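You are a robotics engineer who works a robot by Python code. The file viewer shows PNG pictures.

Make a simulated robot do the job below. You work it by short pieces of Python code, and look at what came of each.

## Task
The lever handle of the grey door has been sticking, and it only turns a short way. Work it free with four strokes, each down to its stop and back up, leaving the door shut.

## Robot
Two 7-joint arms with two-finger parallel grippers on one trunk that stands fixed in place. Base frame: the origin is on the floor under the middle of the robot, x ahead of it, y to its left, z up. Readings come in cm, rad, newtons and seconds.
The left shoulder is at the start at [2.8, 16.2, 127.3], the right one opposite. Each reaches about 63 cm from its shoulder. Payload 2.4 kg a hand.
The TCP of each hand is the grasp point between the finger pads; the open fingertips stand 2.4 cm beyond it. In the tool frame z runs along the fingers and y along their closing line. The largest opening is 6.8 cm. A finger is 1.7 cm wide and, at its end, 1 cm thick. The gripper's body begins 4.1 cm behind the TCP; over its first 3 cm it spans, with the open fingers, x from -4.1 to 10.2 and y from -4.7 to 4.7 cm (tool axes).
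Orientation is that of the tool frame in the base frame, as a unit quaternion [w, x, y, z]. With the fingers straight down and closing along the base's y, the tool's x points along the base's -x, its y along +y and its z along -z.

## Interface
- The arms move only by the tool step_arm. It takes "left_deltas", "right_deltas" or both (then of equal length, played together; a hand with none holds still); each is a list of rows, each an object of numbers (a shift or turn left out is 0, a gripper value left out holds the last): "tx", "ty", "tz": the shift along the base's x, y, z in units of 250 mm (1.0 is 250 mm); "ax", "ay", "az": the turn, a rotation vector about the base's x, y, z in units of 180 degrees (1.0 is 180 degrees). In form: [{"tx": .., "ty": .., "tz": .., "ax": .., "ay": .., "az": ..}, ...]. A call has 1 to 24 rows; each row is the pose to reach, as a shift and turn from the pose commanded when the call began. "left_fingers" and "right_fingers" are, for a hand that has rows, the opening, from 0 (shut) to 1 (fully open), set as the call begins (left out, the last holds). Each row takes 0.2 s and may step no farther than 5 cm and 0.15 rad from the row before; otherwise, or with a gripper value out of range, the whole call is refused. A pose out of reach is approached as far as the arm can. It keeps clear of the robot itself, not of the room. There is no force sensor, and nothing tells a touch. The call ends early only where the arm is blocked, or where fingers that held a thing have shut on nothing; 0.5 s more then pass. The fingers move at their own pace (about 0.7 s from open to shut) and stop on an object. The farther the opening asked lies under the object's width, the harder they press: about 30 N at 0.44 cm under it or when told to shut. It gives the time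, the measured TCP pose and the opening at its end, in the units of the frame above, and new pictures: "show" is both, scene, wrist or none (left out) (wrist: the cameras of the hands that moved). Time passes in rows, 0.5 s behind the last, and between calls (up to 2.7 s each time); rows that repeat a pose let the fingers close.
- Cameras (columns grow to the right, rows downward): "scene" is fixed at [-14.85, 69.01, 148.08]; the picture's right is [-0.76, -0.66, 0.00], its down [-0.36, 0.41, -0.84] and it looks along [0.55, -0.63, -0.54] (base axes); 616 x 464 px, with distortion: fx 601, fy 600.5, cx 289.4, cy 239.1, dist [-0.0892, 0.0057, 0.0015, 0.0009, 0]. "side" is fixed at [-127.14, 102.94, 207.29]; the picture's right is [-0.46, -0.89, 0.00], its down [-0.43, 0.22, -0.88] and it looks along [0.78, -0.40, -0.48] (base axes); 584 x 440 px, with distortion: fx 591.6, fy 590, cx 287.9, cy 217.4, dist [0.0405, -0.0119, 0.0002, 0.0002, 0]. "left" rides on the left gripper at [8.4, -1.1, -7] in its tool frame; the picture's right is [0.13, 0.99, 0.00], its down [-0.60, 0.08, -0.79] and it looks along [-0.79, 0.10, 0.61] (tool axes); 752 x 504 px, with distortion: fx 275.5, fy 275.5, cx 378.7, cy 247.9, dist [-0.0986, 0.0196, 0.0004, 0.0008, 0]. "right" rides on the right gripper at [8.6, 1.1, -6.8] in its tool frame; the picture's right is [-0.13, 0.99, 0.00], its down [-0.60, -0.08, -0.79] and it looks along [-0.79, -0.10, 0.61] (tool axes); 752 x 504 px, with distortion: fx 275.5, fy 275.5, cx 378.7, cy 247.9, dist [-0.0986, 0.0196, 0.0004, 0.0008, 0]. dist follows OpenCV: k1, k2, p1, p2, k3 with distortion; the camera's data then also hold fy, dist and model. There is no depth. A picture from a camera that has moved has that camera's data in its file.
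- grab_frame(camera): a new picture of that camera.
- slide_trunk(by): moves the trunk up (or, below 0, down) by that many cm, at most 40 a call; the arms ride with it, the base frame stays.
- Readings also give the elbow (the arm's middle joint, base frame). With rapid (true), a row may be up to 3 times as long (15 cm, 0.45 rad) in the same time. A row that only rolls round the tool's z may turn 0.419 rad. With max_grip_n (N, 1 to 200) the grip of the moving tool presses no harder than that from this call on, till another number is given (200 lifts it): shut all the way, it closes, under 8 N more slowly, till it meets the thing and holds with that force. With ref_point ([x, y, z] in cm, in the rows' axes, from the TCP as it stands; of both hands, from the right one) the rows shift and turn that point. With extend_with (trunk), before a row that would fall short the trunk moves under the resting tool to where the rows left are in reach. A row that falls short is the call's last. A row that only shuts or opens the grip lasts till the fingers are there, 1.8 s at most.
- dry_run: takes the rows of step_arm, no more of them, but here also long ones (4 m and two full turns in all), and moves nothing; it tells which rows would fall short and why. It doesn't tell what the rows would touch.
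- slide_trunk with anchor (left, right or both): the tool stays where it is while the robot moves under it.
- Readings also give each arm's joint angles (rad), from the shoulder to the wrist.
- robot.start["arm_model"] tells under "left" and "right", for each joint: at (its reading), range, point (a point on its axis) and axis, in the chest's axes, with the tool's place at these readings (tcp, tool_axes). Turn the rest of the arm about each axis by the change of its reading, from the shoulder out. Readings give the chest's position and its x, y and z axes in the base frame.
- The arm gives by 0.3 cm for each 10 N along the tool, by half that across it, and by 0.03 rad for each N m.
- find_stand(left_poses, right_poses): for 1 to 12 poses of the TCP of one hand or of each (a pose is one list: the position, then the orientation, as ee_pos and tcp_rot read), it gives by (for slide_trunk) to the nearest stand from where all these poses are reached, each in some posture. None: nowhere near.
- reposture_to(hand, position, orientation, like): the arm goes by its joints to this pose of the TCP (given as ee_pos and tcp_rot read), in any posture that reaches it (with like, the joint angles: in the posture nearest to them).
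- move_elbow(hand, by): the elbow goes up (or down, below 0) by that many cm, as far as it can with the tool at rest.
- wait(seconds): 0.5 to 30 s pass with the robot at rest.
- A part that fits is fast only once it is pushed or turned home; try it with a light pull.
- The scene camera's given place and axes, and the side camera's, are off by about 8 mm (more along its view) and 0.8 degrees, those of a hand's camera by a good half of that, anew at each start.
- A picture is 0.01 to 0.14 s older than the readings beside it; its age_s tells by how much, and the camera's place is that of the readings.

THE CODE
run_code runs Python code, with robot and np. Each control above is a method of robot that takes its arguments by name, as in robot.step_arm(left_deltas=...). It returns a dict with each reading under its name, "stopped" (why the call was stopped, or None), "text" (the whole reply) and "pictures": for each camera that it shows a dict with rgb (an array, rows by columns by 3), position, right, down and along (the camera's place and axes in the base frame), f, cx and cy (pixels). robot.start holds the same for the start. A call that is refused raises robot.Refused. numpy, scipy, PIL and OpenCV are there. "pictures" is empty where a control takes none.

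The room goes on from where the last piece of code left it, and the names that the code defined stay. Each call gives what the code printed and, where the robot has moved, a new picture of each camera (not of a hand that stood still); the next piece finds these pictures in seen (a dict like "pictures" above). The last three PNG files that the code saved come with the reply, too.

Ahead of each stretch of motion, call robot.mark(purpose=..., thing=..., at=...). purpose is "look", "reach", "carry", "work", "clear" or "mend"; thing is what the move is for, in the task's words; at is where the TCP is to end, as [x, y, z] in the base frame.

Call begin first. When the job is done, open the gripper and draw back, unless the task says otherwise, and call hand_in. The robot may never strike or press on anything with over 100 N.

Request:
begin()

```text
The code runs in /workdir/runs/start0.
time: 0.0
left_ee_pos: [25.92, 33.46, 125.13]
left_tcp_rot: [0.0, 0.001, 1.0, -0.001]
left_gripper_width: 6.81
left_joint angles: [0.162, 1.977, 0.159, 1.862, 2.046, -1.716, 0.333]
left_elbow: [4.46, 38.29, 137.07]
right_ee_pos: [32.76, 1.62, 121.37]
right_tcp_rot: [-0.001, 0.0, 1.0, 0.0]
right_gripper_width: 6.79
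right_joint angles: [1.792, 0.232, -1.356, 1.593, -1.379, 1.819, -1.737]
right_elbow: [26.32, -19.11, 132.25]
trunk travel left (down, up): [-48.6, 36.4]
chest position: [1.26, 0.2, 127.25]
chest axes: [[0.9993, -0.0001, -0.0375], [0.0, 1.0, -0.0021], [0.0375, 0.0021, 0.9993]]
at 0 s; pictures: scene, right, left, side
```

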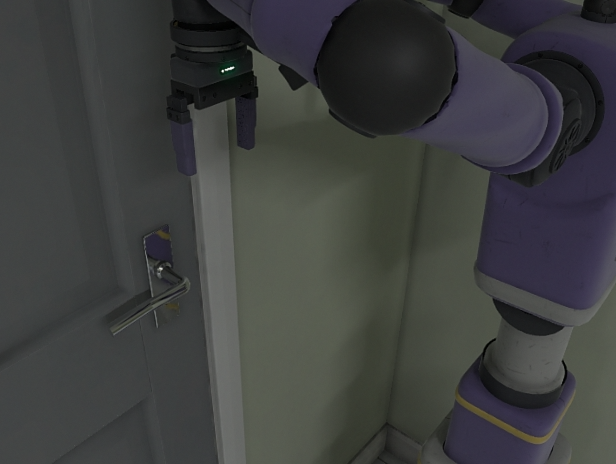

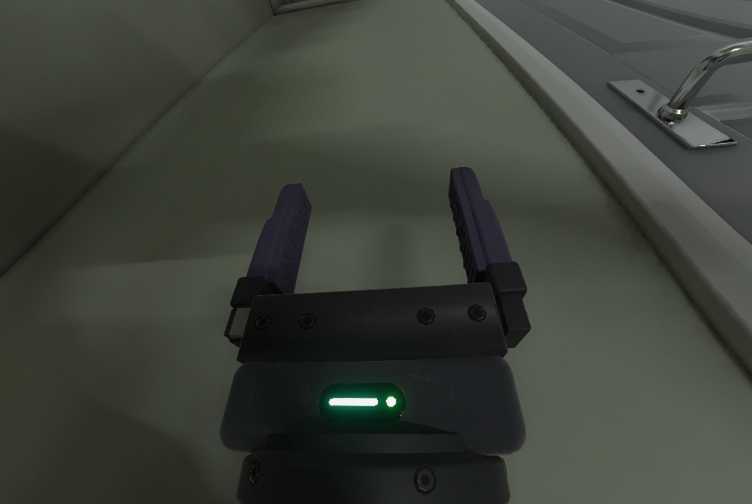

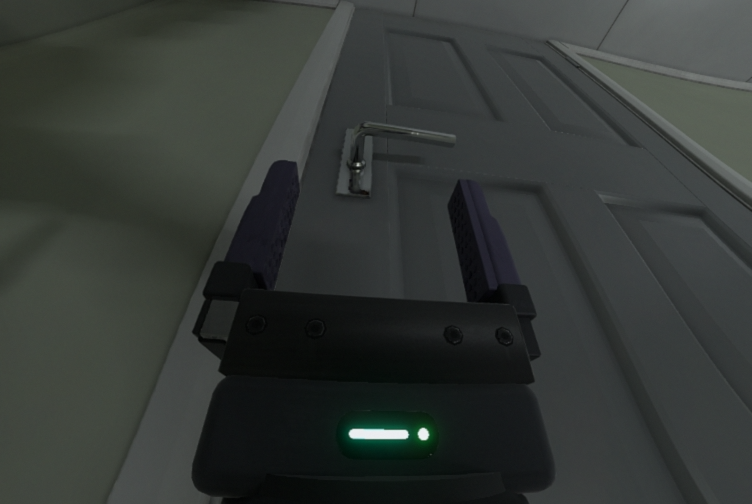

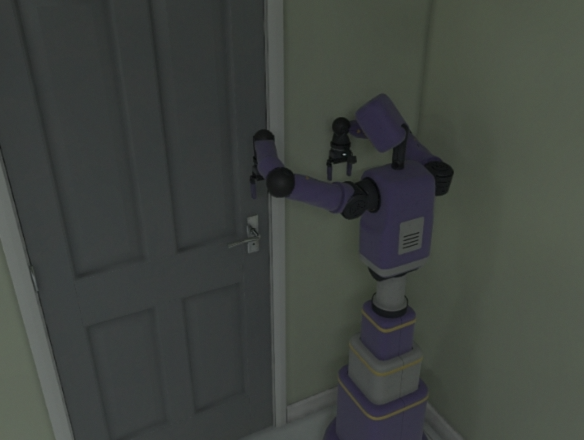

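```python
import cv2, pickle
from PIL import Image
S=robot.start
print(S.keys())
for k,v in S['pictures'].items():
    print(k,{a:(b if a!='rgb' else b.shape) for a,b in v.items()})
print(S['arm_model'])
def crop(p,box,scale,name,gain=1.8):
    im=p['rgb'][box[1]:box[3],box[0]:box[2]].astype(float)*gain
    im=np.clip(im,0,255).astype(np.uint8)
    im=cv2.resize(im,None,fx=scale,fy=scale,interpolation=cv2.INTER_CUBIC)
    # ticks
    for x in range((box[0]//10+1)*10,box[2],10):
        X=int((x-box[0]+.5)*scale); cv2.line(im,(X,0),(X,8),(255,255,0),1); cv2.putText(im,str(x),(X-12,20),0,.35,(255,255,0),1)
    for y in range((box[1]//10+1)*10,box[3],10):
        Y=int((y-box[1]+.5)*scale); cv2.line(im,(0,Y),(8,Y),(255,255,0),1); cv2.putText(im,str(y),(10,Y+4),0,.35,(255,255,0),1)
    Image.fromarray(im).save(name)
P=S['pictures']
crop(P['scene'],(95,215,215,345),8,'a.png')
crop(P['left'],(320,105,470,210),7,'b.png')
crop(P['right'],(595,25,752,165),6,'c.png')
```

```text
dict_keys(['stopped', 'text', 'time', 'left_ee_pos', 'left_tcp_rot', 'left_gripper_width', 'left_joint angles', 'left_elbow', 'right_ee_pos', 'right_tcp_rot', 'right_gripper_width', 'right_joint angles', 'right_elbow', 'trunk travel left (down, up)', 'chest position', 'chest axes', 'pictures', 'arm_model'])
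scene {'position': array([-14.85,  69.01, 148.08]), 'right': array([-0.7554, -0.6553,  0.    ]), 'down': array([-0.356 ,  0.4104, -0.8395]), 'along': array([ 0.5501, -0.6342, -0.5433]), 'f': 601.0, 'cx': 289.4, 'cy': 239.1, 'fy': 600.5, 'dist': array([-0.0892,  0.0057,  0.0015,  0.0009,  0.    ]), 'model': 'radial', 'age_s': 0.025, 'rgb': (464, 616, 3)}
right {'position': array([ 24.23,   2.83, 128.15]), 'right': array([ 1.305e-01,  9.915e-01, -2.000e-04]), 'down': array([ 0.6048, -0.0795,  0.7925]), 'along': array([ 0.7856, -0.1035, -0.6099]), 'f': 275.5, 'cx': 378.7, 'cy': 247.9, 'fy': 275.5, 'dist': array([-0.0986,  0.0196,  0.0004,  0.0008,  0.    ]), 'model': 'radial', 'age_s': 0.03, 'rgb': (504, 752, 3)}
left {'position': array([ 17.45,  32.34, 131.97]), 'right': array([-1.288e-01,  9.916e-01, -6.000e-04]), 'down': array([0.6053, 0.0791, 0.7921]), 'along': array([ 0.7856,  0.1016, -0.6104]), 'f': 275.5, 'cx': 378.7, 'cy': 247.9, 'fy': 275.5, 'dist': array([-0.0986,  0.0196,  0.0004,  0.0008,  0.    ]), 'model': 'radial', 'age_s': 0.045, 'rgb': (504, 752, 3)}
side {'position': array([-127.14,  102.94,  207.29]), 'right': array([-0.4553, -0.8903,  0.    ]), 'down': array([-0.4261,  0.2179, -0.878 ]), 'along': array([ 0.7817, -0.3998, -0.4786]), 'f': 591.6, 'cx': 287.9, 'cy': 217.4, 'fy': 590.0, 'dist': array([ 0.0405, -0.0119,  0.0002,  0.0002,  0.    ]), 'model': 'radial', 'age_s': 0.053, 'rgb': (440, 584, 3)}
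{'left': {'at': [0.16284, 1.97816, 0.15813, 1.86209, 2.04553, -1.71514, 0.33283], 'range': [[-1.15192, 2.96706], [-0.40143, 2.56563], [-2.56563, 2.56563], [0.03491, 2.51327], [-2.86234, 2.86234], [-2.00713, 2.00713], [-3.00197, 3.00197]], 'point': [[1.51, 9.84, 0.04], [1.51, 15.96, 0.05], [1.04, 22.54, 2.87], [2.42, 37.73, 10.25], [9.53, 37.7, 12.74], [23.48, 32.84, 15.45], [23.7, 32.86, 9.96]], 'axis': [[0.0001, -1.0, -0.0021], [0.9861, -0.0003, 0.166], [0.0658, -0.9174, -0.3926], [0.3057, 0.3931, -0.8672], [-0.9287, 0.3238, -0.1806], [-0.3263, -0.9451, -0.0164], [-0.0407, -0.0033, 0.9992]], 'slides': [False, False, False, False, False, False, False], 'tcp': [24.15, 32.89, -1.13], 'tool_axes': [[-0.9992, 0.0, -0.0407], [-0.0001, 1.0, 0.0033], [0.0407, 0.0033, -0.9992]]}, 'right': {'at': [1.79193, 0.23143, -1.35682, 1.59314, -1.37951, 1.81793, -1.7359], 'range': [[-1.15192, 2.96706], [-0.40143, 2.56563], [-2.56563, 2.56563], [0.03491, 2.51327], [-2.86234, 2.86234], [-2.00713, 2.00713], [-3.00197, 3.00197]], 'point': [[1.51, -10.38, 0.0], [1.51, -16.49, -0.01], [8.32, -18.14, 1.54], [24.66, -19.5, 5.85], [28.21, -13.29, 8.23], [30.46, 1.06, 12.04], [30.68, 1.08, 6.55]], 'axis': [[0.0001, -1.0, -0.0021], [0.2231, 0.0021, -0.9748], [0.9488, -0.2297, 0.2167], [-0.2655, -0.2087, 0.9413], [0.1497, 0.9555, 0.2541], [-0.9855, 0.1649, -0.0394], [0.0405, 0.0034, -0.9992]], 'slides': [False, False, False, False, False, False, False], 'tcp': [31.13, 1.11, -4.55], 'tool_axes': [[-0.9992, 0.0005, -0.0405], [0.0004, 1.0, 0.0035], [0.0405, 0.0034, -0.9992]]}}
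at 0 s; pictures: a.png, b.png, c.png
```

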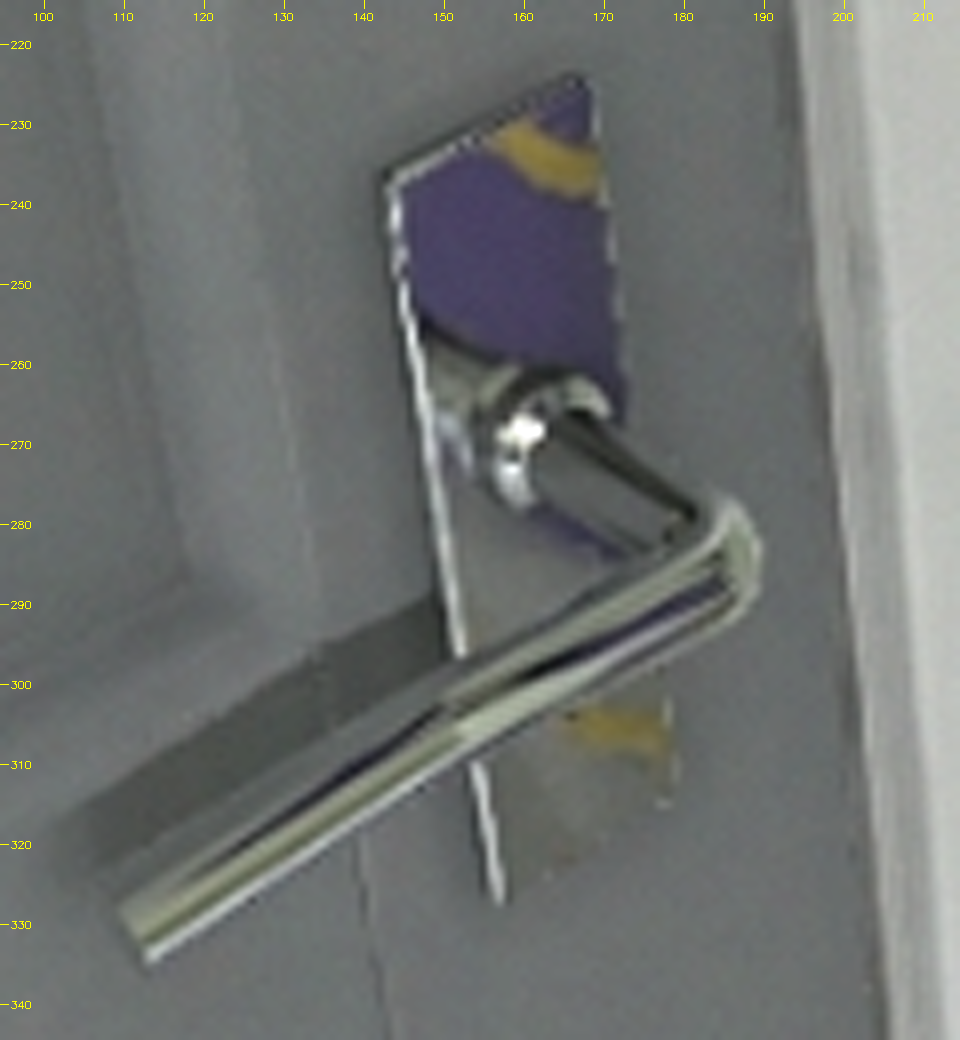

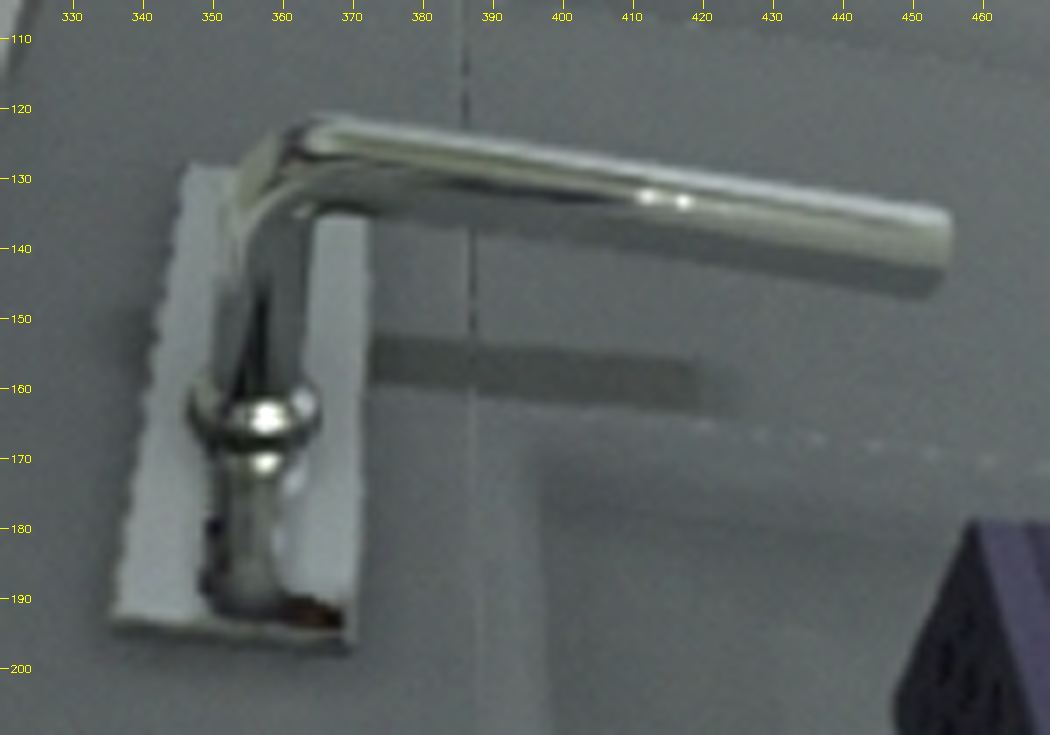

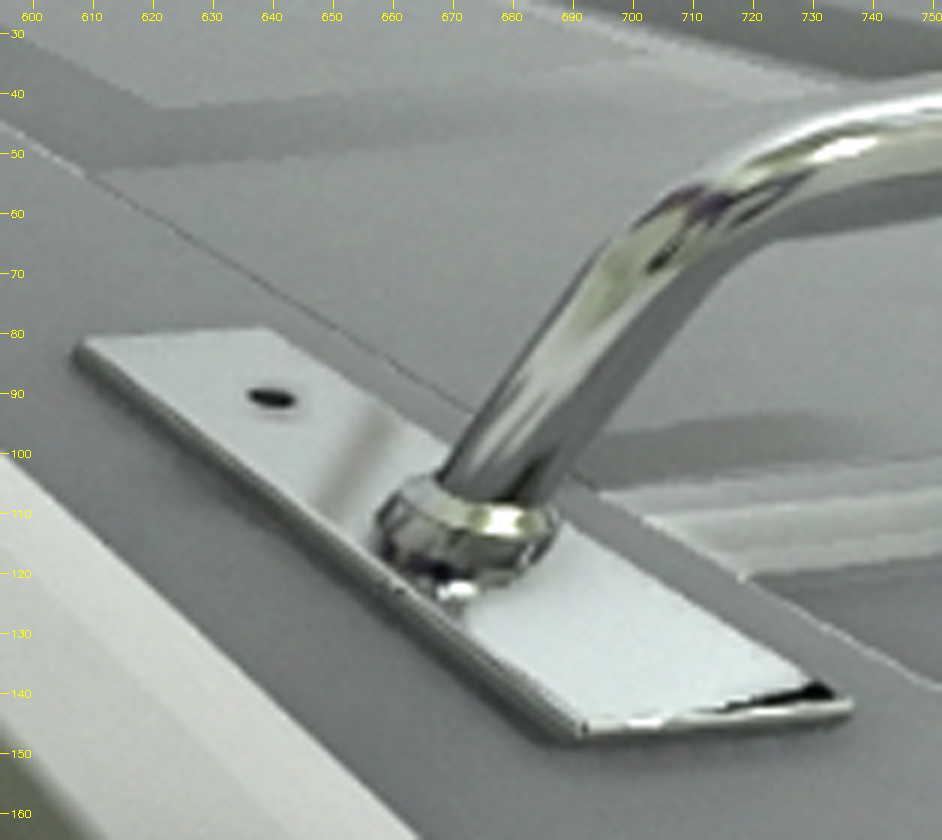

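```python
def KD(p): return np.array([[p['f'],0,p['cx']],[0,p.get('fy',p['f']),p['cy']],[0,0,1.]]),np.array(p['dist'],float)
def Rc(p): return np.array([p['right'],p['down'],p['along']],float)
def ray(p,uv):
    K,D=KD(p)
    n=cv2.undistortPointsIter(np.array([[uv]],float),K,D,None,None,(3,100,1e-10))[0,0]
    d=Rc(p).T@np.array([n[0],n[1],1]); return np.array(p['position'],float),d/np.linalg.norm(d)
def proj(p,X):
    K,D=KD(p); X=np.atleast_2d(np.array(X,float))
    c=(X-p['position'])@Rc(p).T
    return cv2.projectPoints(c,np.zeros(3),np.zeros(3),K,D)[0][:,0]
def tri(obs):
    A=np.zeros((3,3));b=np.zeros(3)
    for p,uv in obs:
        o,d=ray(p,uv);M=np.eye(3)-np.outer(d,d);A+=M;b+=M@o
    X=np.linalg.solve(A,b)
    return X.round(2),[(proj(p,X)[0]-uv).round(1).tolist() for p,uv in obs]
pts={'TR':dict(scene=(167.8,224.5),left=(336,192.5),right=(691.5,145.5)),
'TL':dict(scene=(143.5,238),left=(369.5,195.5),right=(736,141.5)),
'BL':dict(scene=(157,327.5),right=(639,79)),
'BR':dict(scene=(179,314.5),left=(346.5,128),right=(608.5,81)),
'tip':dict(scene=(110.5,329),left=(454,140.5)),
'hub':dict(scene=(162.5,268.5),left=(356,163),right=(672,114))}
for k,v in pts.items():
    print(k,tri([(P[c],uv) for c,uv in v.items()]))
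    if 'left' in v and 'right' in v: print('   LR',tri([(P[c],v[c]) for c in ('left','right')]))
crop(P['side'],(215,200,290,270),12,'a.png',2.2)
Image.fromarray(np.clip(cv2.resize(P['side']['rgb'],None,fx=2,fy=2,interpolation=cv2.INTER_CUBIC)*2.0,0,255).astype(np.uint8)).save('b.png')
Image.fromarray(np.clip(cv2.resize(P['left']['rgb'],None,fx=2,fy=2,interpolation=cv2.INTER_CUBIC)*2.0,0,255).astype(np.uint8)).save('c.png')
```

```text
TR (array([ 39.82,  29.76, 107.3 ]), [[0.7, 4.3], [-3.1, 2.9], [4.0, 0.9]])
   LR (array([ 40.06,  30.07, 106.62]), [[-0.0, 0.9], [0.1, -1.2]])
TL (array([ 39.84,  33.73, 107.21]), [[0.3, 4.0], [-3.3, 2.7], [5.2, 0.2]])
   LR (array([ 40.14,  34.13, 106.51]), [[-0.0, 0.9], [0.2, -1.3]])
BL (array([40.  , 33.55, 92.77]), [[1.0, 0.8], [0.4, 1.4]])
BR (array([39.71, 29.9 , 92.62]), [[0.7, 2.6], [-2.2, 2.8], [2.5, -1.3]])
   LR (array([39.95, 30.19, 91.77]), [[0.1, 1.7], [0.1, -2.1]])
tip (array([ 33.87,  43.52, 102.6 ]), [[2.2, 1.4], [0.6, 2.5]])
hub (array([ 39.6 ,  31.74, 101.6 ]), [[0.1, 3.5], [-3.3, 3.6], [4.1, -1.8]])
   LR (array([ 39.93,  32.16, 100.75]), [[-0.0, 2.2], [0.3, -2.9]])
at 0 s; pictures: a.png, b.png, c.png
```

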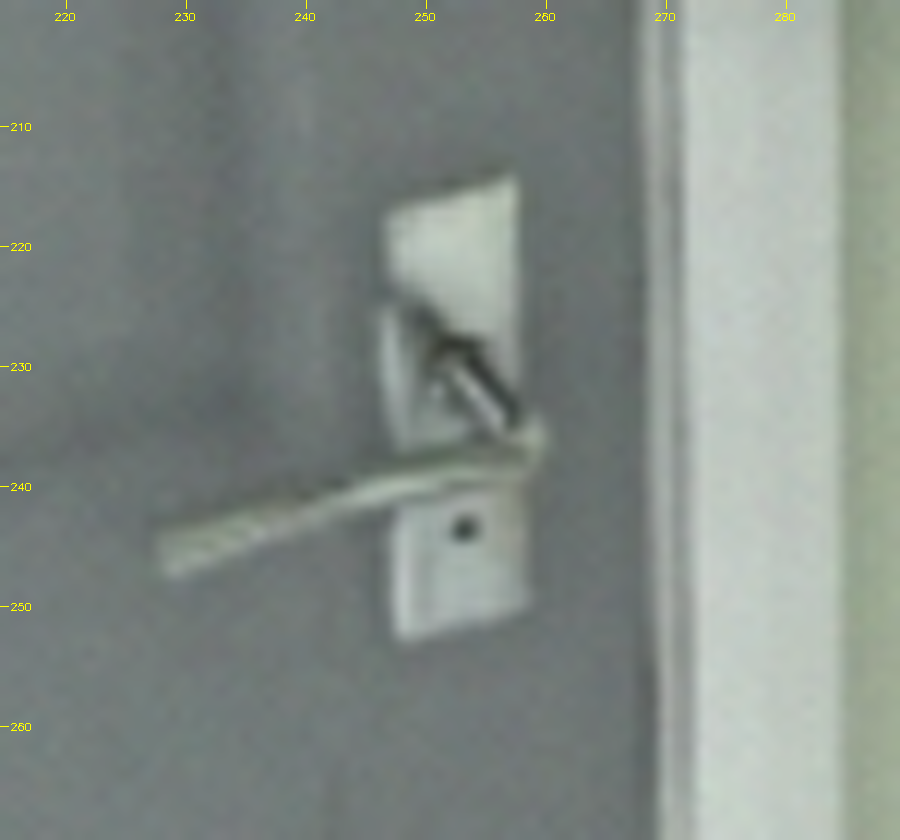

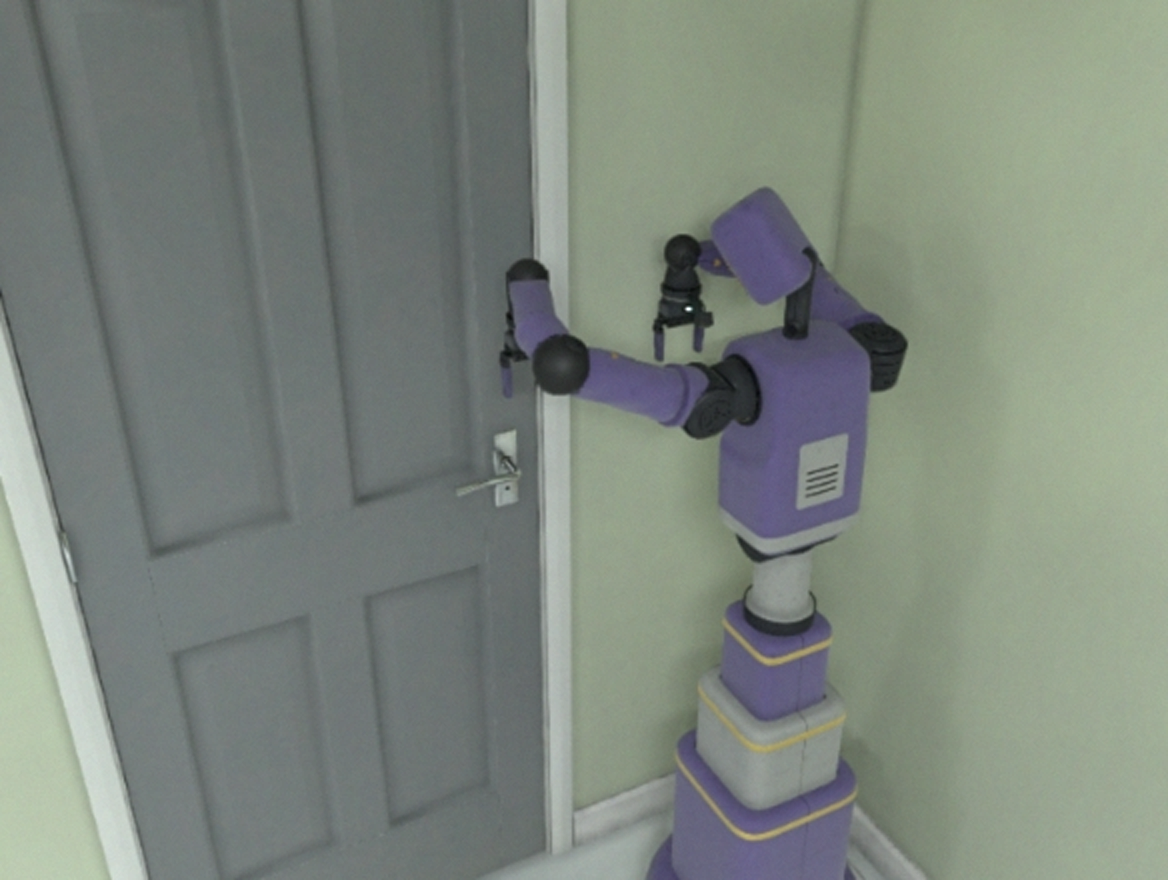

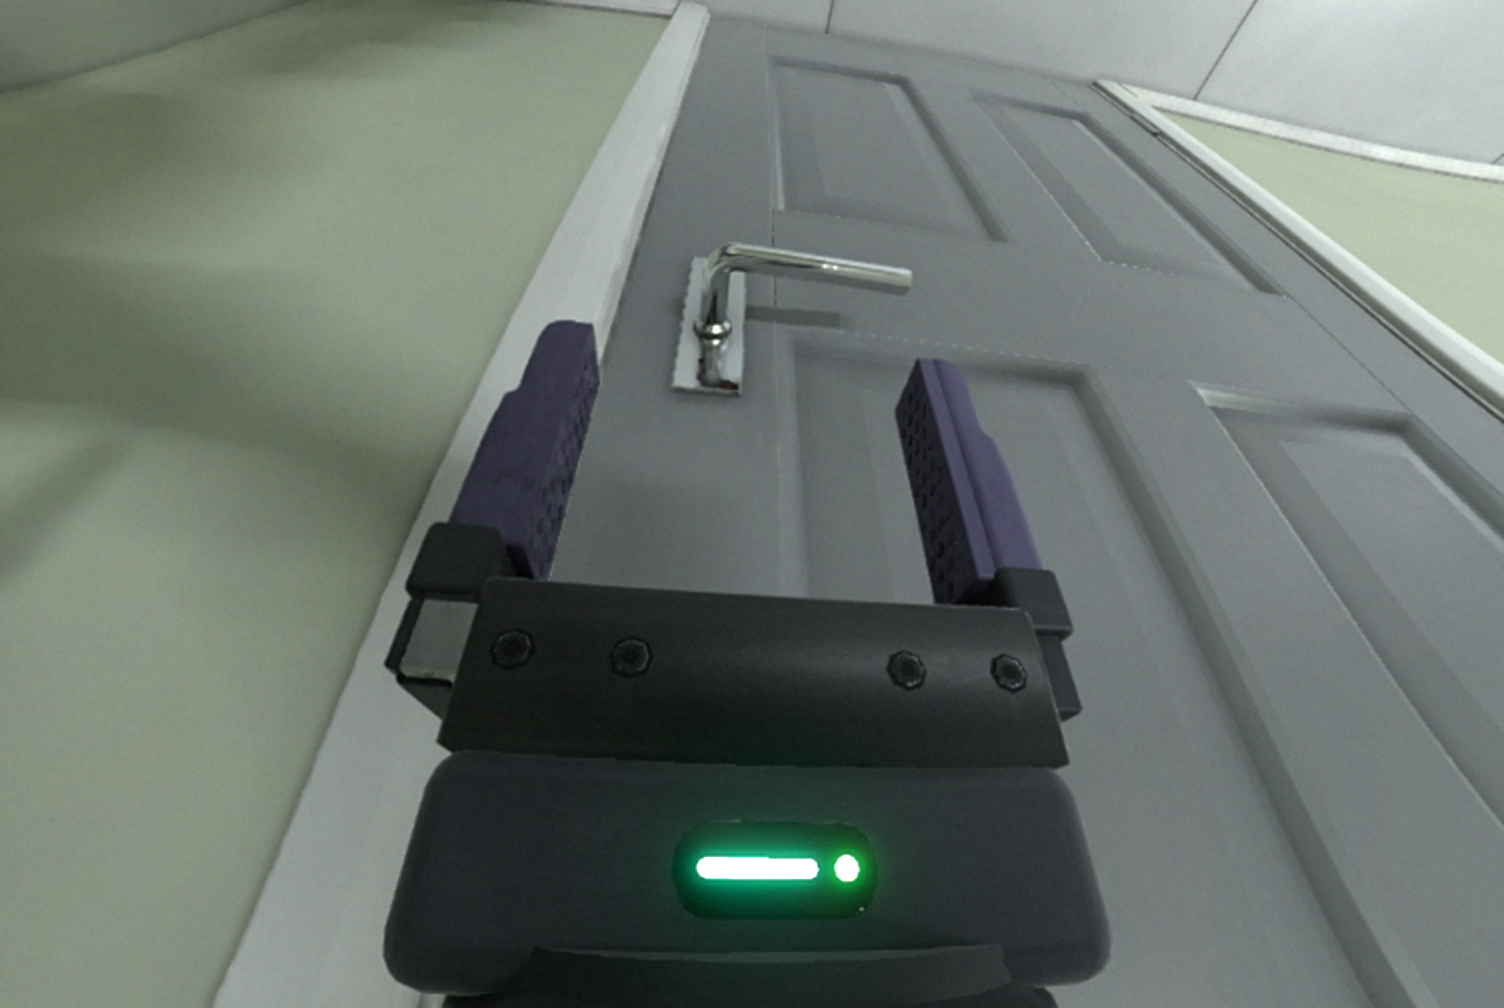

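```python
from scipy.spatial.transform import Rotation as Rot, Slerp
def q2R(q): return Rot.from_quat([q[1],q[2],q[3],q[0]])
def R2q(R): q=R.as_quat(); return [q[3],q[0],q[1],q[2]]
def row(p0,R0,p,R):
    d=(np.array(p)-p0)/25; r=(R*R0.inv()).as_rotvec()/np.pi
    return dict(tx=float(d[0]),ty=float(d[1]),tz=float(d[2]),ax=float(r[0]),ay=float(r[1]),az=float(r[2]))
p0=np.array(S['left_ee_pos']);R0=q2R(S['left_tcp_rot'])
RA=Rot.from_matrix(np.array([[0,1,0],[0,0,1],[1,0,0]]).T)
RB=Rot.from_matrix(np.array([[0,-1,0],[0,0,-1],[1,0,0]]).T)
hub=np.array([34,32,101.7]); g=np.array([34,41,101.7]); pre=np.array([27.5,41,101.9])
for nm,RG in (('A',RA),('B',RB)):
    sl=Slerp([0,1],Rot.concatenate([R0,RG]))
    rows=[row(p0,R0,p0+(pre-p0)*s,sl(s)) for s in np.linspace(0,1,17)[1:]]
    rows+=[row(p0,R0,(pre+g)/2,RG),row(p0,R0,g,RG)]
    for a in (8,16,24,32,40,48):
        Q=Rot.from_rotvec([-np.radians(a),0,0]); rows.append(row(p0,R0,hub+Q.apply(g-hub),Q*RG))
    r=robot.dry_run(left_deltas=rows); print(nm,r)
    print(robot.find_stand(left_poses=[list(g)+R2q(RG),list(pre)+R2q(RG)]))
```

```text
A {'stopped': None, 'text': 'every row is in reach', 'every row is in reach': '', 'pictures': {}}
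{'stopped': None, 'text': 'by: -10.0', 'by': -10.0, 'pictures': {}}
B {'stopped': None, 'text': 'every row is in reach', 'every row is in reach': '', 'pictures': {}}
{'stopped': None, 'text': 'by: -10.0', 'by': -10.0, 'pictures': {}}
at 0 s; pictures: scene, side
```

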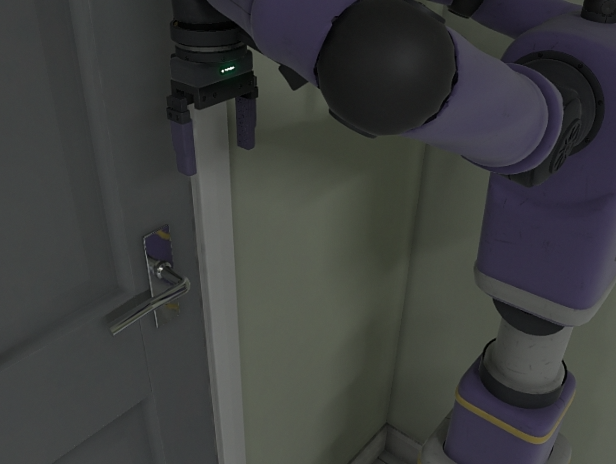

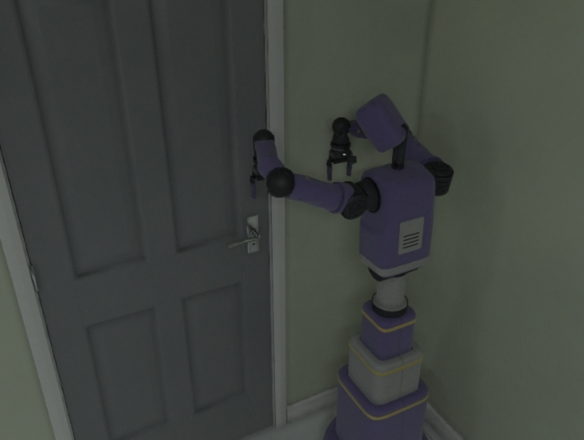

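```python
M=S['arm_model']['left']
def fk(q,st):
    C=np.array(st['chest axes']).T; c=np.array(st['chest position'])
    R=np.eye(3);t=np.zeros(3);pts=[];ax=[]
    for i in range(7):
        p=np.array(M['point'][i]);a=np.array(M['axis'][i]);a=a/np.linalg.norm(a)
        pts.append(C@(R@p+t)+c);ax.append(C@R@a)
        Q=Rot.from_rotvec(a*(q[i]-M['at'][i])).as_matrix()
        t=R@(p-Q@p)+t;R=R@Q
    return C@(R@np.array(M['tcp'])+t)+c,Rot.from_matrix(C@R@np.array(M['tool_axes']).T),np.array(pts),np.array(ax)
def ik(q,p,R,st):
    q=np.array(q,float)
    for _ in range(30):
        x,Rx,pt,ax=fk(q,st)
        e=np.r_[(p-x)/30,(R*Rx.inv()).as_rotvec()]
        J=np.array([np.r_[np.cross(ax[i],x-pt[i])/30,ax[i]] for i in range(7)]).T
        q+=J.T@np.linalg.solve(J@J.T+1e-4*np.eye(6),e)
    return q
print(fk(S['left_joint angles'],S)[0])
for nm,RG in (('A',RA),('B',RB)):
    sl=Slerp([0,1],Rot.concatenate([R0,RG]));q=S['left_joint angles']
    L=[(p0+(pre-p0)*s,sl(s)) for s in np.linspace(0,1,17)[1:]]+[(g,RG)]
    for a in (15,30,45):
        Q=Rot.from_rotvec([-np.radians(a),0,0]); L.append((hub+Q.apply(g-hub),Q*RG))
    for i,(p,R) in enumerate(L):
        q=ik(q,p,R,S)
        if i%3==0 or i>14: print(nm,i,q.round(2),fk(q,S)[2][[3,5]].round(1).tolist())
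```

```text
[ 25.34373741  33.07060375 125.12728103]
A 0 [ 0.23  1.91  0.1   1.94  1.9  -1.67  0.29] [[3.7, 38.6, 135.8], [24.7, 32.8, 140.2]]
A 3 [ 0.77  1.91 -0.56  2.25  1.51 -1.38  0.2 ] [[0.0, 39.2, 133.6], [20.8, 31.3, 134.4]]
A 6 [ 0.83  2.06 -1.02  2.44  0.89 -0.91  0.31] [[-2.9, 38.3, 134.7], [16.9, 31.3, 127.2]]
A 9 [ 1.01  2.02 -1.61  2.4  -0.11 -0.7   0.65] [[-3.8, 38.9, 131.6], [13.6, 33.0, 119.0]]
A 12 [ 1.28  1.87 -2.18  2.09 -1.13 -0.76  1.19] [[-2.5, 39.6, 127.4], [11.5, 36.3, 110.4]]
A 15 [ 1.21  1.45 -2.53  1.56 -1.46 -1.36  1.51] [[6.0, 39.7, 123.6], [10.9, 41.0, 101.9]]
A 16 [ 1.25  1.29 -2.47  1.41 -1.35 -1.24  1.56] [[9.7, 38.7, 122.4], [17.4, 41.0, 101.7]]
A 17 [ 1.12  1.18 -2.46  1.29 -1.28 -1.32  1.86] [[11.3, 37.7, 120.5], [17.4, 40.7, 99.4]]
A 18 [ 1.01  1.09 -2.43  1.2  -1.22 -1.37  2.13] [[12.2, 36.6, 118.6], [17.4, 39.8, 97.2]]
A 19 [ 0.93  1.01 -2.39  1.14 -1.18 -1.4   2.38] [[12.7, 35.5, 116.9], [17.4, 38.4, 95.3]]
B 0 [ 0.29  1.85  0.06  1.86  1.98 -1.69  0.38] [[3.6, 39.1, 134.5], [24.7, 35.2, 140.2]]
B 3 [ 0.89  1.95 -0.77  1.94  2.07 -1.22  0.36] [[-1.4, 39.0, 133.3], [20.8, 39.4, 134.4]]
B 6 [ 1.07  2.05 -1.27  1.98  2.29 -0.74  0.19] [[-4.5, 38.5, 132.4], [16.8, 42.2, 127.2]]
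B 9 [ 1.46  2.06 -1.85  1.94  2.66 -0.45 -0.19] [[-6.3, 38.4, 127.8], [13.6, 43.4, 119.0]]
B 12 [ 2.1   2.22 -2.45  1.8   2.95 -0.41 -0.55] [[-7.8, 36.2, 119.2], [11.5, 42.8, 110.3]]
B 15 [ 2.52  2.53 -2.66  1.56  3.02 -0.53 -0.71] [[-6.8, 31.0, 110.9], [10.9, 41.0, 101.9]]
B 16 [ 2.81  2.45 -2.84  1.4   3.   -0.45 -0.7 ] [[-1.3, 32.1, 109.7], [17.4, 41.0, 101.7]]
B 17 [ 2.86  2.46 -2.92  1.29  3.1  -0.52 -0.56] [[-0.4, 31.7, 109.1], [17.4, 40.7, 99.4]]
B 18 [ 2.91  2.48 -3.    1.2   3.18 -0.58 -0.4 ] [[0.4, 31.2, 108.6], [17.4, 39.8, 97.2]]
B 19 [ 2.94  2.51 -3.07  1.14  3.25 -0.62 -0.24] [[0.9, 30.4, 108.0], [17.4, 38.4, 95.3]]
at 0 s; pictures: none, as the robot has not moved
```

```python
def prof(n,ramp=3):
    v=np.array([min(1,(i+1)/(ramp+.5),(n-i)/(ramp+.5)) for i in range(n)]);return np.cumsum(v)/v.sum()
RG=RA
pre=np.array([28.0,40.8,101.8])
sl=Slerp([0,1],Rot.concatenate([R0,RG]))
rows=[]
for s in prof(17,2):
    p=p0+(pre-p0)*s+np.array([1.0,4.0,0])*np.sin(np.pi*s)
    rows.append(row(p0,R0,p,sl(s)))
d=robot.dry_run(left_deltas=rows);print(d['text'])
if 'every row' in d['text']:
    robot.mark(purpose='reach',thing='lever handle of the grey door',at=pre.tolist())
    r=robot.step_arm(left_deltas=rows,left_fingers=0.8);print(r['text'])
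    cmd_p=pre.copy();cmd_R=RG
```

```text
every row is in reach
time: 4.4
left_ee_pos: [27.75, 40.61, 101.73]
left_tcp_rot: [0.501, 0.5, 0.498, 0.501]
left_gripper_width: 5.4
left_joint angles: [1.237, 1.431, -2.581, 1.583, -1.436, -1.391, 1.482]
left_elbow: [6.49, 39.86, 123.31]
right_ee_pos: [32.78, 1.64, 121.35]
right_tcp_rot: [-0.001, 0.0, 1.0, -0.001]
right_gripper_width: 6.79
right_joint angles: [1.791, 0.23, -1.358, 1.59, -1.381, 1.819, -1.738]
right_elbow: [26.32, -19.11, 132.25]
left joints allow a turn about the tool's z of: [4.363, -1.396]
trunk travel left (down, up): [-48.6, 36.4]
chest position: [1.23, 0.24, 127.27]
chest axes: [[0.9993, -0.0001, -0.0372], [0.0, 1.0, -0.0025], [0.0372, 0.0024, 0.9993]]
at 4 s; pictures: scene, left, side
```

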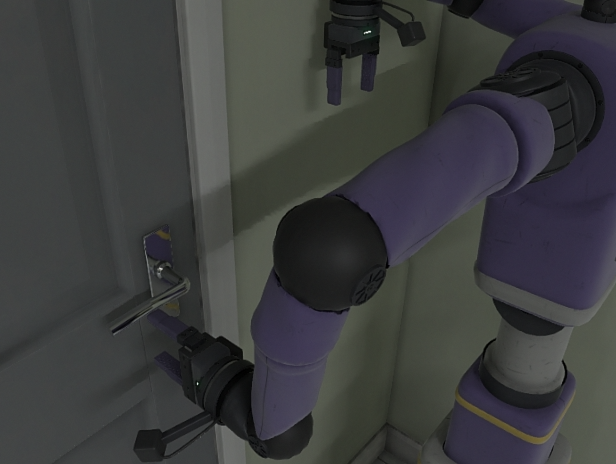

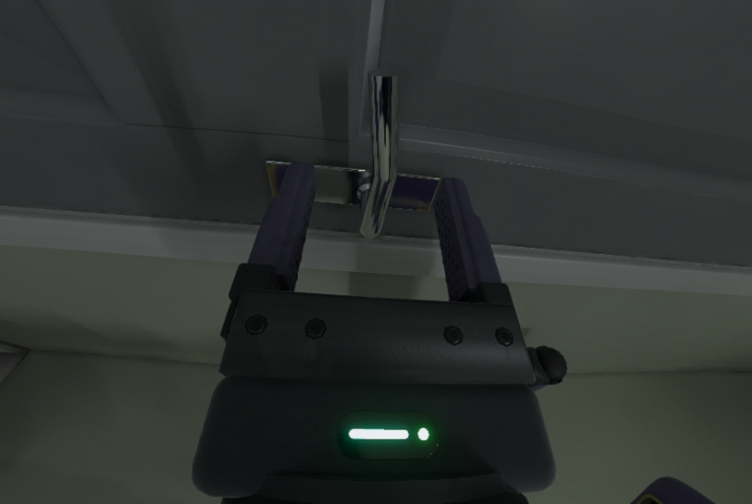

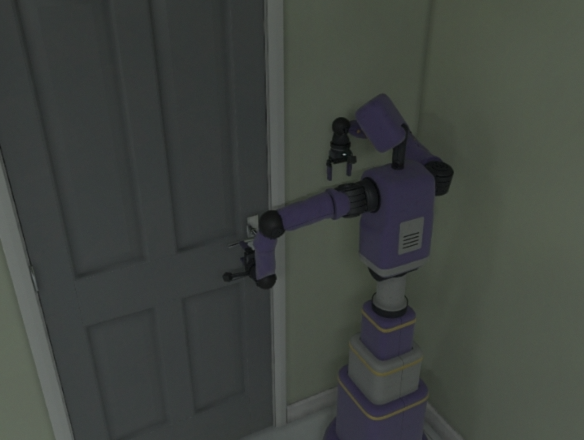

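```python
P1=dict(seen); r1=r
def avg(cam,n=4):
    fs=[robot.grab_frame(camera=cam)['pictures'][cam] for _ in range(n)]
    p=dict(fs[-1]);p['rgb']=np.mean([f['rgb'] for f in fs],0);return p
L1=avg('left');S1=avg('scene')
print({a:b for a,b in L1.items() if a!='rgb'})
crop(L1,(255,60,475,250),6,'a.png',2.5)
crop(S1,(100,215,240,400),6,'b.png',2.2)
crop(S1,(310,30,400,120),9,'c.png',2.2)
```

```text
{'position': array([ 20.79,  48.96, 100.58]), 'right': array([-0.0014,  0.1313,  0.9913]), 'down': array([-0.794 , -0.6028,  0.0787]), 'along': array([ 0.6079, -0.7871,  0.1051]), 'f': 275.5, 'cx': 378.7, 'cy': 247.9, 'fy': 275.5, 'dist': array([-0.0986,  0.0196,  0.0004,  0.0008,  0.    ]), 'model': 'radial', 'age_s': 0.057}
at 4 s; pictures: a.png, b.png, c.png
```

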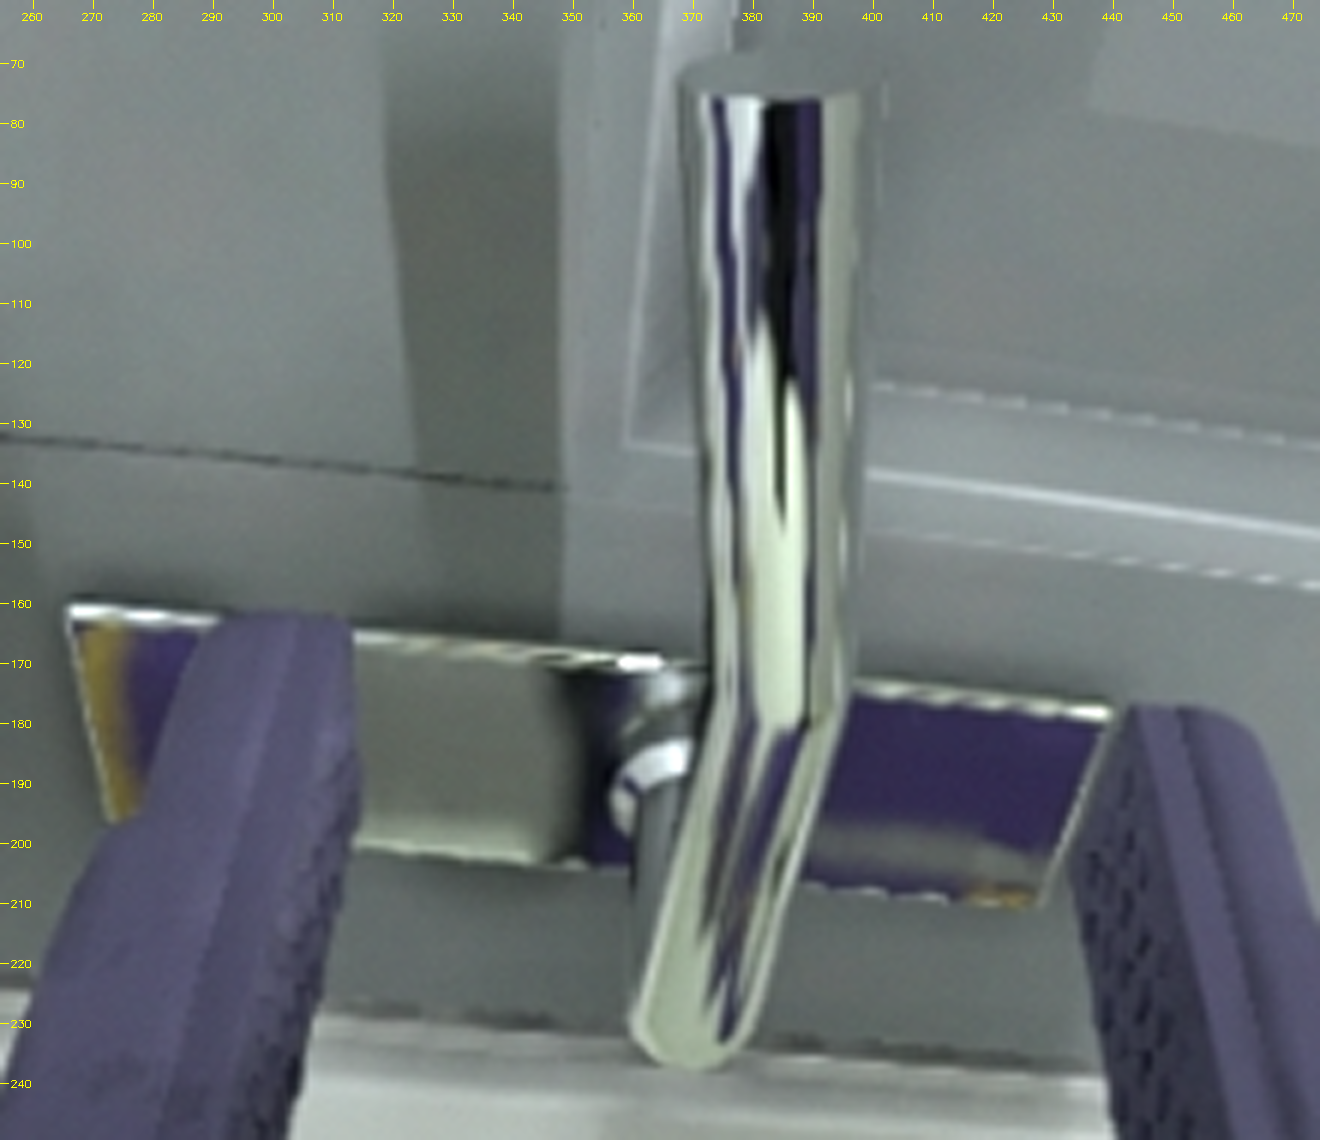

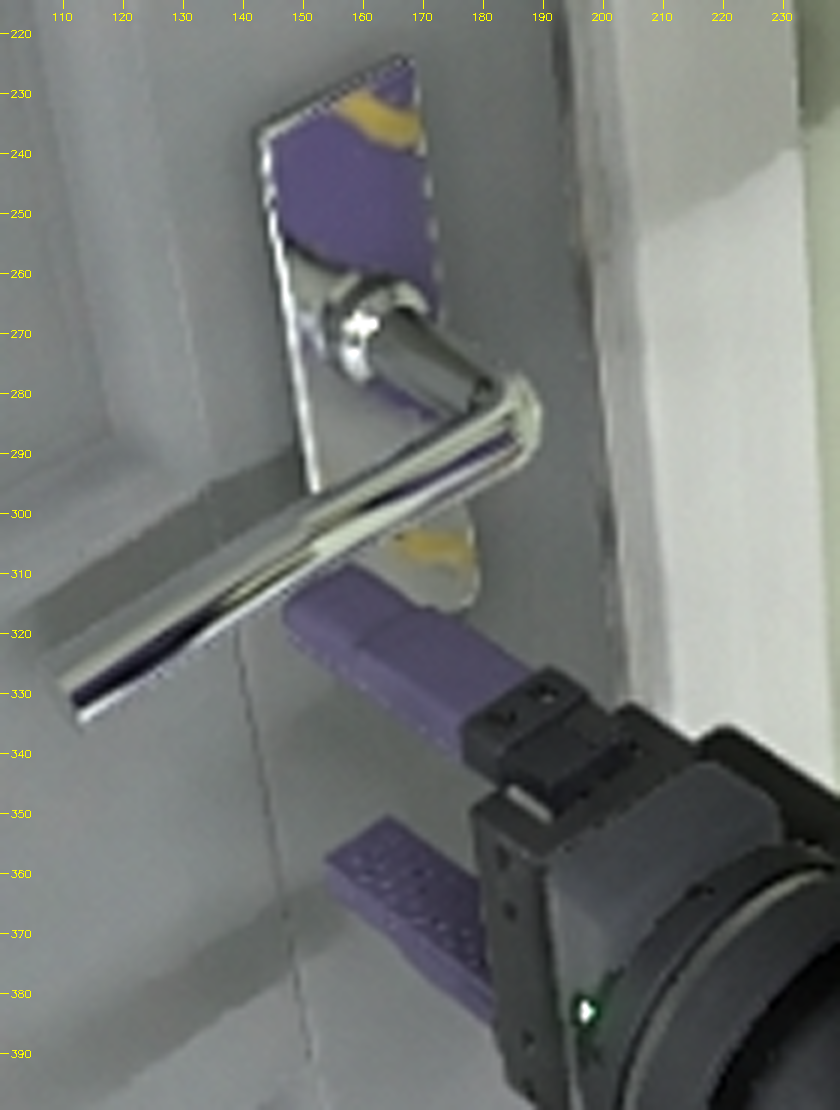

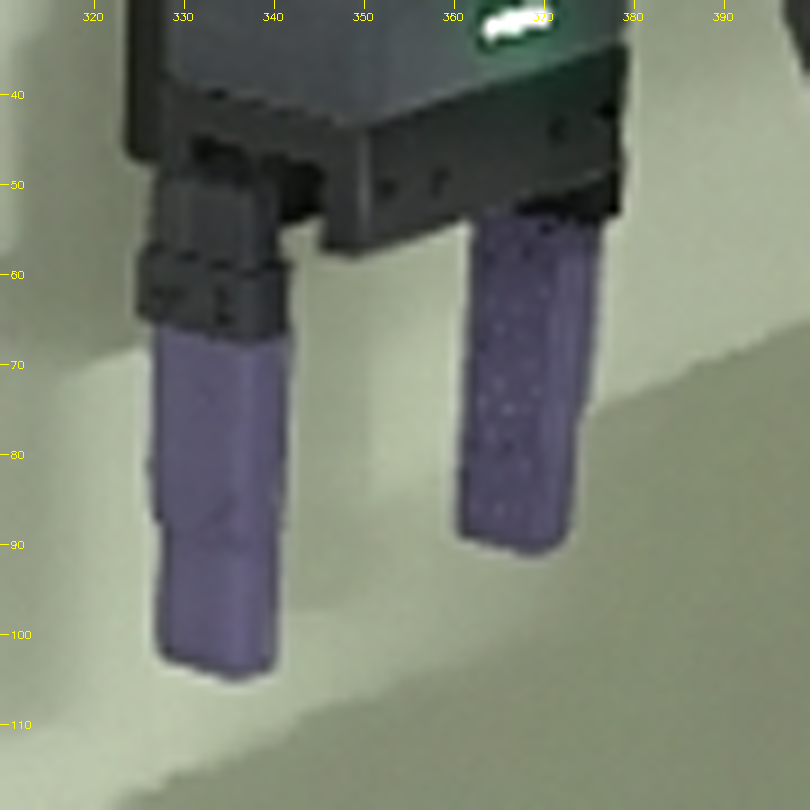

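```python
from scipy.optimize import least_squares
def adj(p,x):
    R=Rc(p);Rn=Rot.from_rotvec(x[3:6]).as_matrix()@R
    q=dict(p);q['position']=np.array(p['position'])+R.T@x[:3];q['right'],q['down'],q['along']=Rn;return q
views={'scene':(P['scene'],0),'left':(P['left'],1),'L1':(L1,1),'right':(P['right'],2),'side':(P['side'],3)}
obs={'TR':dict(scene=(167.8,224.5),left=(336,192.5),right=(691.5,145.5),L1=(428.3,210.5),side=(257.6,214.2)),
'TL':dict(scene=(143.5,238),left=(369.5,195.5),right=(736,141.5),L1=(439.5,178.5),side=(246.8,217.2)),
'BL':dict(scene=(157,327.5),right=(639,79),L1=(266,161.5),side=(247.8,253)),
'BR':dict(scene=(179,314.5),left=(346.5,128),right=(608.5,81),side=(258.6,249.8)),
'tip':dict(scene=(110.3,328.7),left=(454,140.5),L1=(385,71),side=(228,245.7)),
'kink':dict(scene=(150.5,303),left=(405,132.5),L1=(384,174)),
'hub':dict(scene=(163.5,269.5),left=(356,161.5),right=(672.5,110),L1=(369,195))}
def tool(st,v,h='left'): return np.array(st[h+'_ee_pos'])+q2R(st[h+'_tcp_rot']).apply(v)
def model(x):
    px,py,pz,w,h,yaw,hz,hx=x[24:32]
    u=np.array([-np.sin(yaw),np.cos(yaw),0]);n=np.array([np.cos(yaw),np.sin(yaw),0]);c=np.array([px,py,pz]);z=np.array([0,0,1])
    return dict(TR=c-u*w+z*h,TL=c+u*w+z*h,BL=c+u*w-z*h,BR=c-u*w-z*h,hub=c+z*hz-n*hx,tip=x[32:35],kink=x[35:38])
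def res(x,verbose=False):
    cams={k:adj(p,x[6*i:6*i+6]) for k,(p,i) in views.items()}
    X=model(x);o=[]
    for k,v in obs.items():
        for c,uv in v.items():
            e=proj(cams[c],X[k])[0]-uv
            if verbose: print(k,c,e.round(1))
            o+=list(e/(2.5 if k=='kink' else 1.5 if k in('hub','tip') else .7))
    fw,fl=x[38:40]
    for c,st,sx,sy,uv in [('L1',r1,1,-1,(313,165)),('L1',r1,-1,-1,(314.5,193)),('L1',r1,1,1,(443,177.5)),('L1',r1,-1,1,(433,203)),
       ('scene',r1,1,-1,(154,357.5)),('scene',r1,-1,-1,(164.3,350.5)),('scene',r1,1,1,(147.3,318)),
       ('left',S,1,1,(459,179.5)),('left',S,-1,1,(447.5,205)),('left',S,1,-1,(296.5,162.5)),('left',S,-1,-1,(299.5,190))]:
        e=proj(cams[c],tool(st,[sx*fw,sy*st['left_gripper_width']/2,fl]))[0]-uv
        if verbose: print('f',c,e.round(1))
        o+=list(e/1.5)
    for i,(a,b) in enumerate([(.8,.014),(.4,.008),(.4,.008),(.8,.014)]):
        o+=list(x[6*i:6*i+3]/a)+list(x[6*i+3:6*i+6]/b)
    o+=[(fw-.85)/.05,(fl-2.4)/.1]
    return np.array(o)
x0=np.r_[np.zeros(24),40,32,100,2,7.3,0,1.7,.7,34,43.5,102.5,34,38,102.5,.85,2.4]
sol=least_squares(res,x0);xs=sol.x;res(xs,True)
print(xs[:24].reshape(4,6).round(3));print(xs[24:].round(3));print({k:v.round(2) for k,v in model(xs).items()})
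print(np.sqrt(np.diag(np.linalg.inv(sol.jac.T@sol.jac)))[24:].round(3))
```

```text
TR scene [0.2 0.6]
TR left [-0.  -0.1]
TR right [0.2 0.2]
TR L1 [-0.5  0.1]
TR side [-0.4  0.5]
TL scene [-0.1 -0.5]
TL left [0.3 0. ]
TL right [0.2 0.2]
TL L1 [0.1 0.1]
TL side [ 0.2 -0. ]
BL scene [0.2 0. ]
BL right [-0.4 -0.2]
BL L1 [-0.1  0.1]
BL side [ 0.6 -0.4]
BR scene [ 0.1 -0.7]
BR left [-0.1  0.1]
BR right [-0.4  0. ]
BR side [-0.3  0.1]
tip scene [-0.2  1.3]
tip left [-1.5 -0.3]
tip L1 [ 0.5 -0.1]
tip side [-0.4 -0.7]
kink scene [0.6 0. ]
kink left [1.7 1.9]
kink L1 [-0.6  0.9]
hub scene [-0.2  0.9]
hub left [ 0.1 -0.5]
hub right [ 1.  -0.8]
hub L1 [ 0.7 -2.4]
f L1 [ 0.8 -3.7]
f L1 [ 1.1 -2.8]
f L1 [ 0.1 -2.2]
f L1 [ 0.1 -1.1]
f scene [-0.8 -1.1]
f scene [-0.6 -1. ]
f scene [0.1 2.4]
f left [-0.6  2.1]
f left [-0.3  2.4]
f left [-0.6  2.5]
f left [-0.1  3.7]
[[-0.438  0.824  0.225 -0.008 -0.003  0.001]
 [ 0.193  0.499  0.537  0.001  0.009 -0.001]
 [ 0.135  0.461 -0.787  0.003 -0.006  0.001]
 [-0.058  0.111  0.13   0.006  0.002  0.   ]]
[3.96320e+01 3.21320e+01 1.00553e+02 1.95100e+00 7.27900e+00 1.00000e-03
 1.47100e+00 4.59000e-01 3.48690e+01 4.35250e+01 1.01732e+02 3.45000e+01
 3.77460e+01 1.02426e+02 7.71000e-01 2.42200e+00]
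{'TR': array([ 39.63,  30.18, 107.83]), 'TL': array([ 39.63,  34.08, 107.83]), 'BL': array([39.63, 34.08, 93.27]), 'BR': array([39.63, 30.18, 93.27]), 'hub': array([ 39.17,  32.13, 102.02]), 'tip': array([ 34.87,  43.53, 101.73]), 'kink': array([ 34.5 ,  37.75, 102.43])}
[0.093 0.1   0.071 0.025 0.045 0.013 0.1   0.096 0.166 0.089 0.073 0.231
 0.189 0.144 0.025 0.079]
at 4 s; pictures: none, as the robot has not moved
```

```python
def Rx(deg): return Rot.from_rotvec([-np.radians(deg),0,0])
g=np.array([34.7,41.45,102.03]);RG=Rx(6.5)*RA
sl=Slerp([0,1],Rot.concatenate([cmd_R,RG]))
rows=[row(cmd_p,cmd_R,cmd_p+(g-cmd_p)*s,sl(min(s,1))) for s in prof(6,2)]
robot.mark(purpose='reach',thing='lever handle of the grey door',at=g.tolist())
r=robot.step_arm(left_deltas=rows,left_fingers=0.55);print(r['text'])
cmd_p=g.copy();cmd_R=RG;r2=r
L2=avg('left');S2=avg('scene');print(L2['position'])
crop(L2,(255,120,495,340),5,'a.png',2.5)
crop(S2,(85,215,225,400),6,'b.png',2.2)
```

```text
time: 6.0
left_ee_pos: [34.33, 41.3, 101.88]
left_tcp_rot: [0.528, 0.469, 0.529, 0.47]
left_gripper_width: 3.69
left_joint angles: [1.087, 1.354, -2.222, 1.428, -1.424, -1.166, 1.655]
left_elbow: [8.31, 38.92, 122.2]
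right_ee_pos: [32.78, 1.63, 121.35]
right_tcp_rot: [-0.001, 0.0, 1.0, -0.001]
right_gripper_width: 6.79
right_joint angles: [1.792, 0.232, -1.356, 1.592, -1.379, 1.82, -1.737]
right_elbow: [26.32, -19.11, 132.25]
left joints allow a turn about the tool's z of: [4.538, -1.222]
trunk travel left (down, up): [-48.6, 36.4]
chest position: [1.37, 0.36, 127.3]
chest axes: [[0.9993, -0.0001, -0.0378], [0.0, 1.0, -0.0024], [0.0378, 0.0024, 0.9993]]
[27.38 49.51 99.79]
at 6 s; pictures: scene, left, side, a.png, b.png
```

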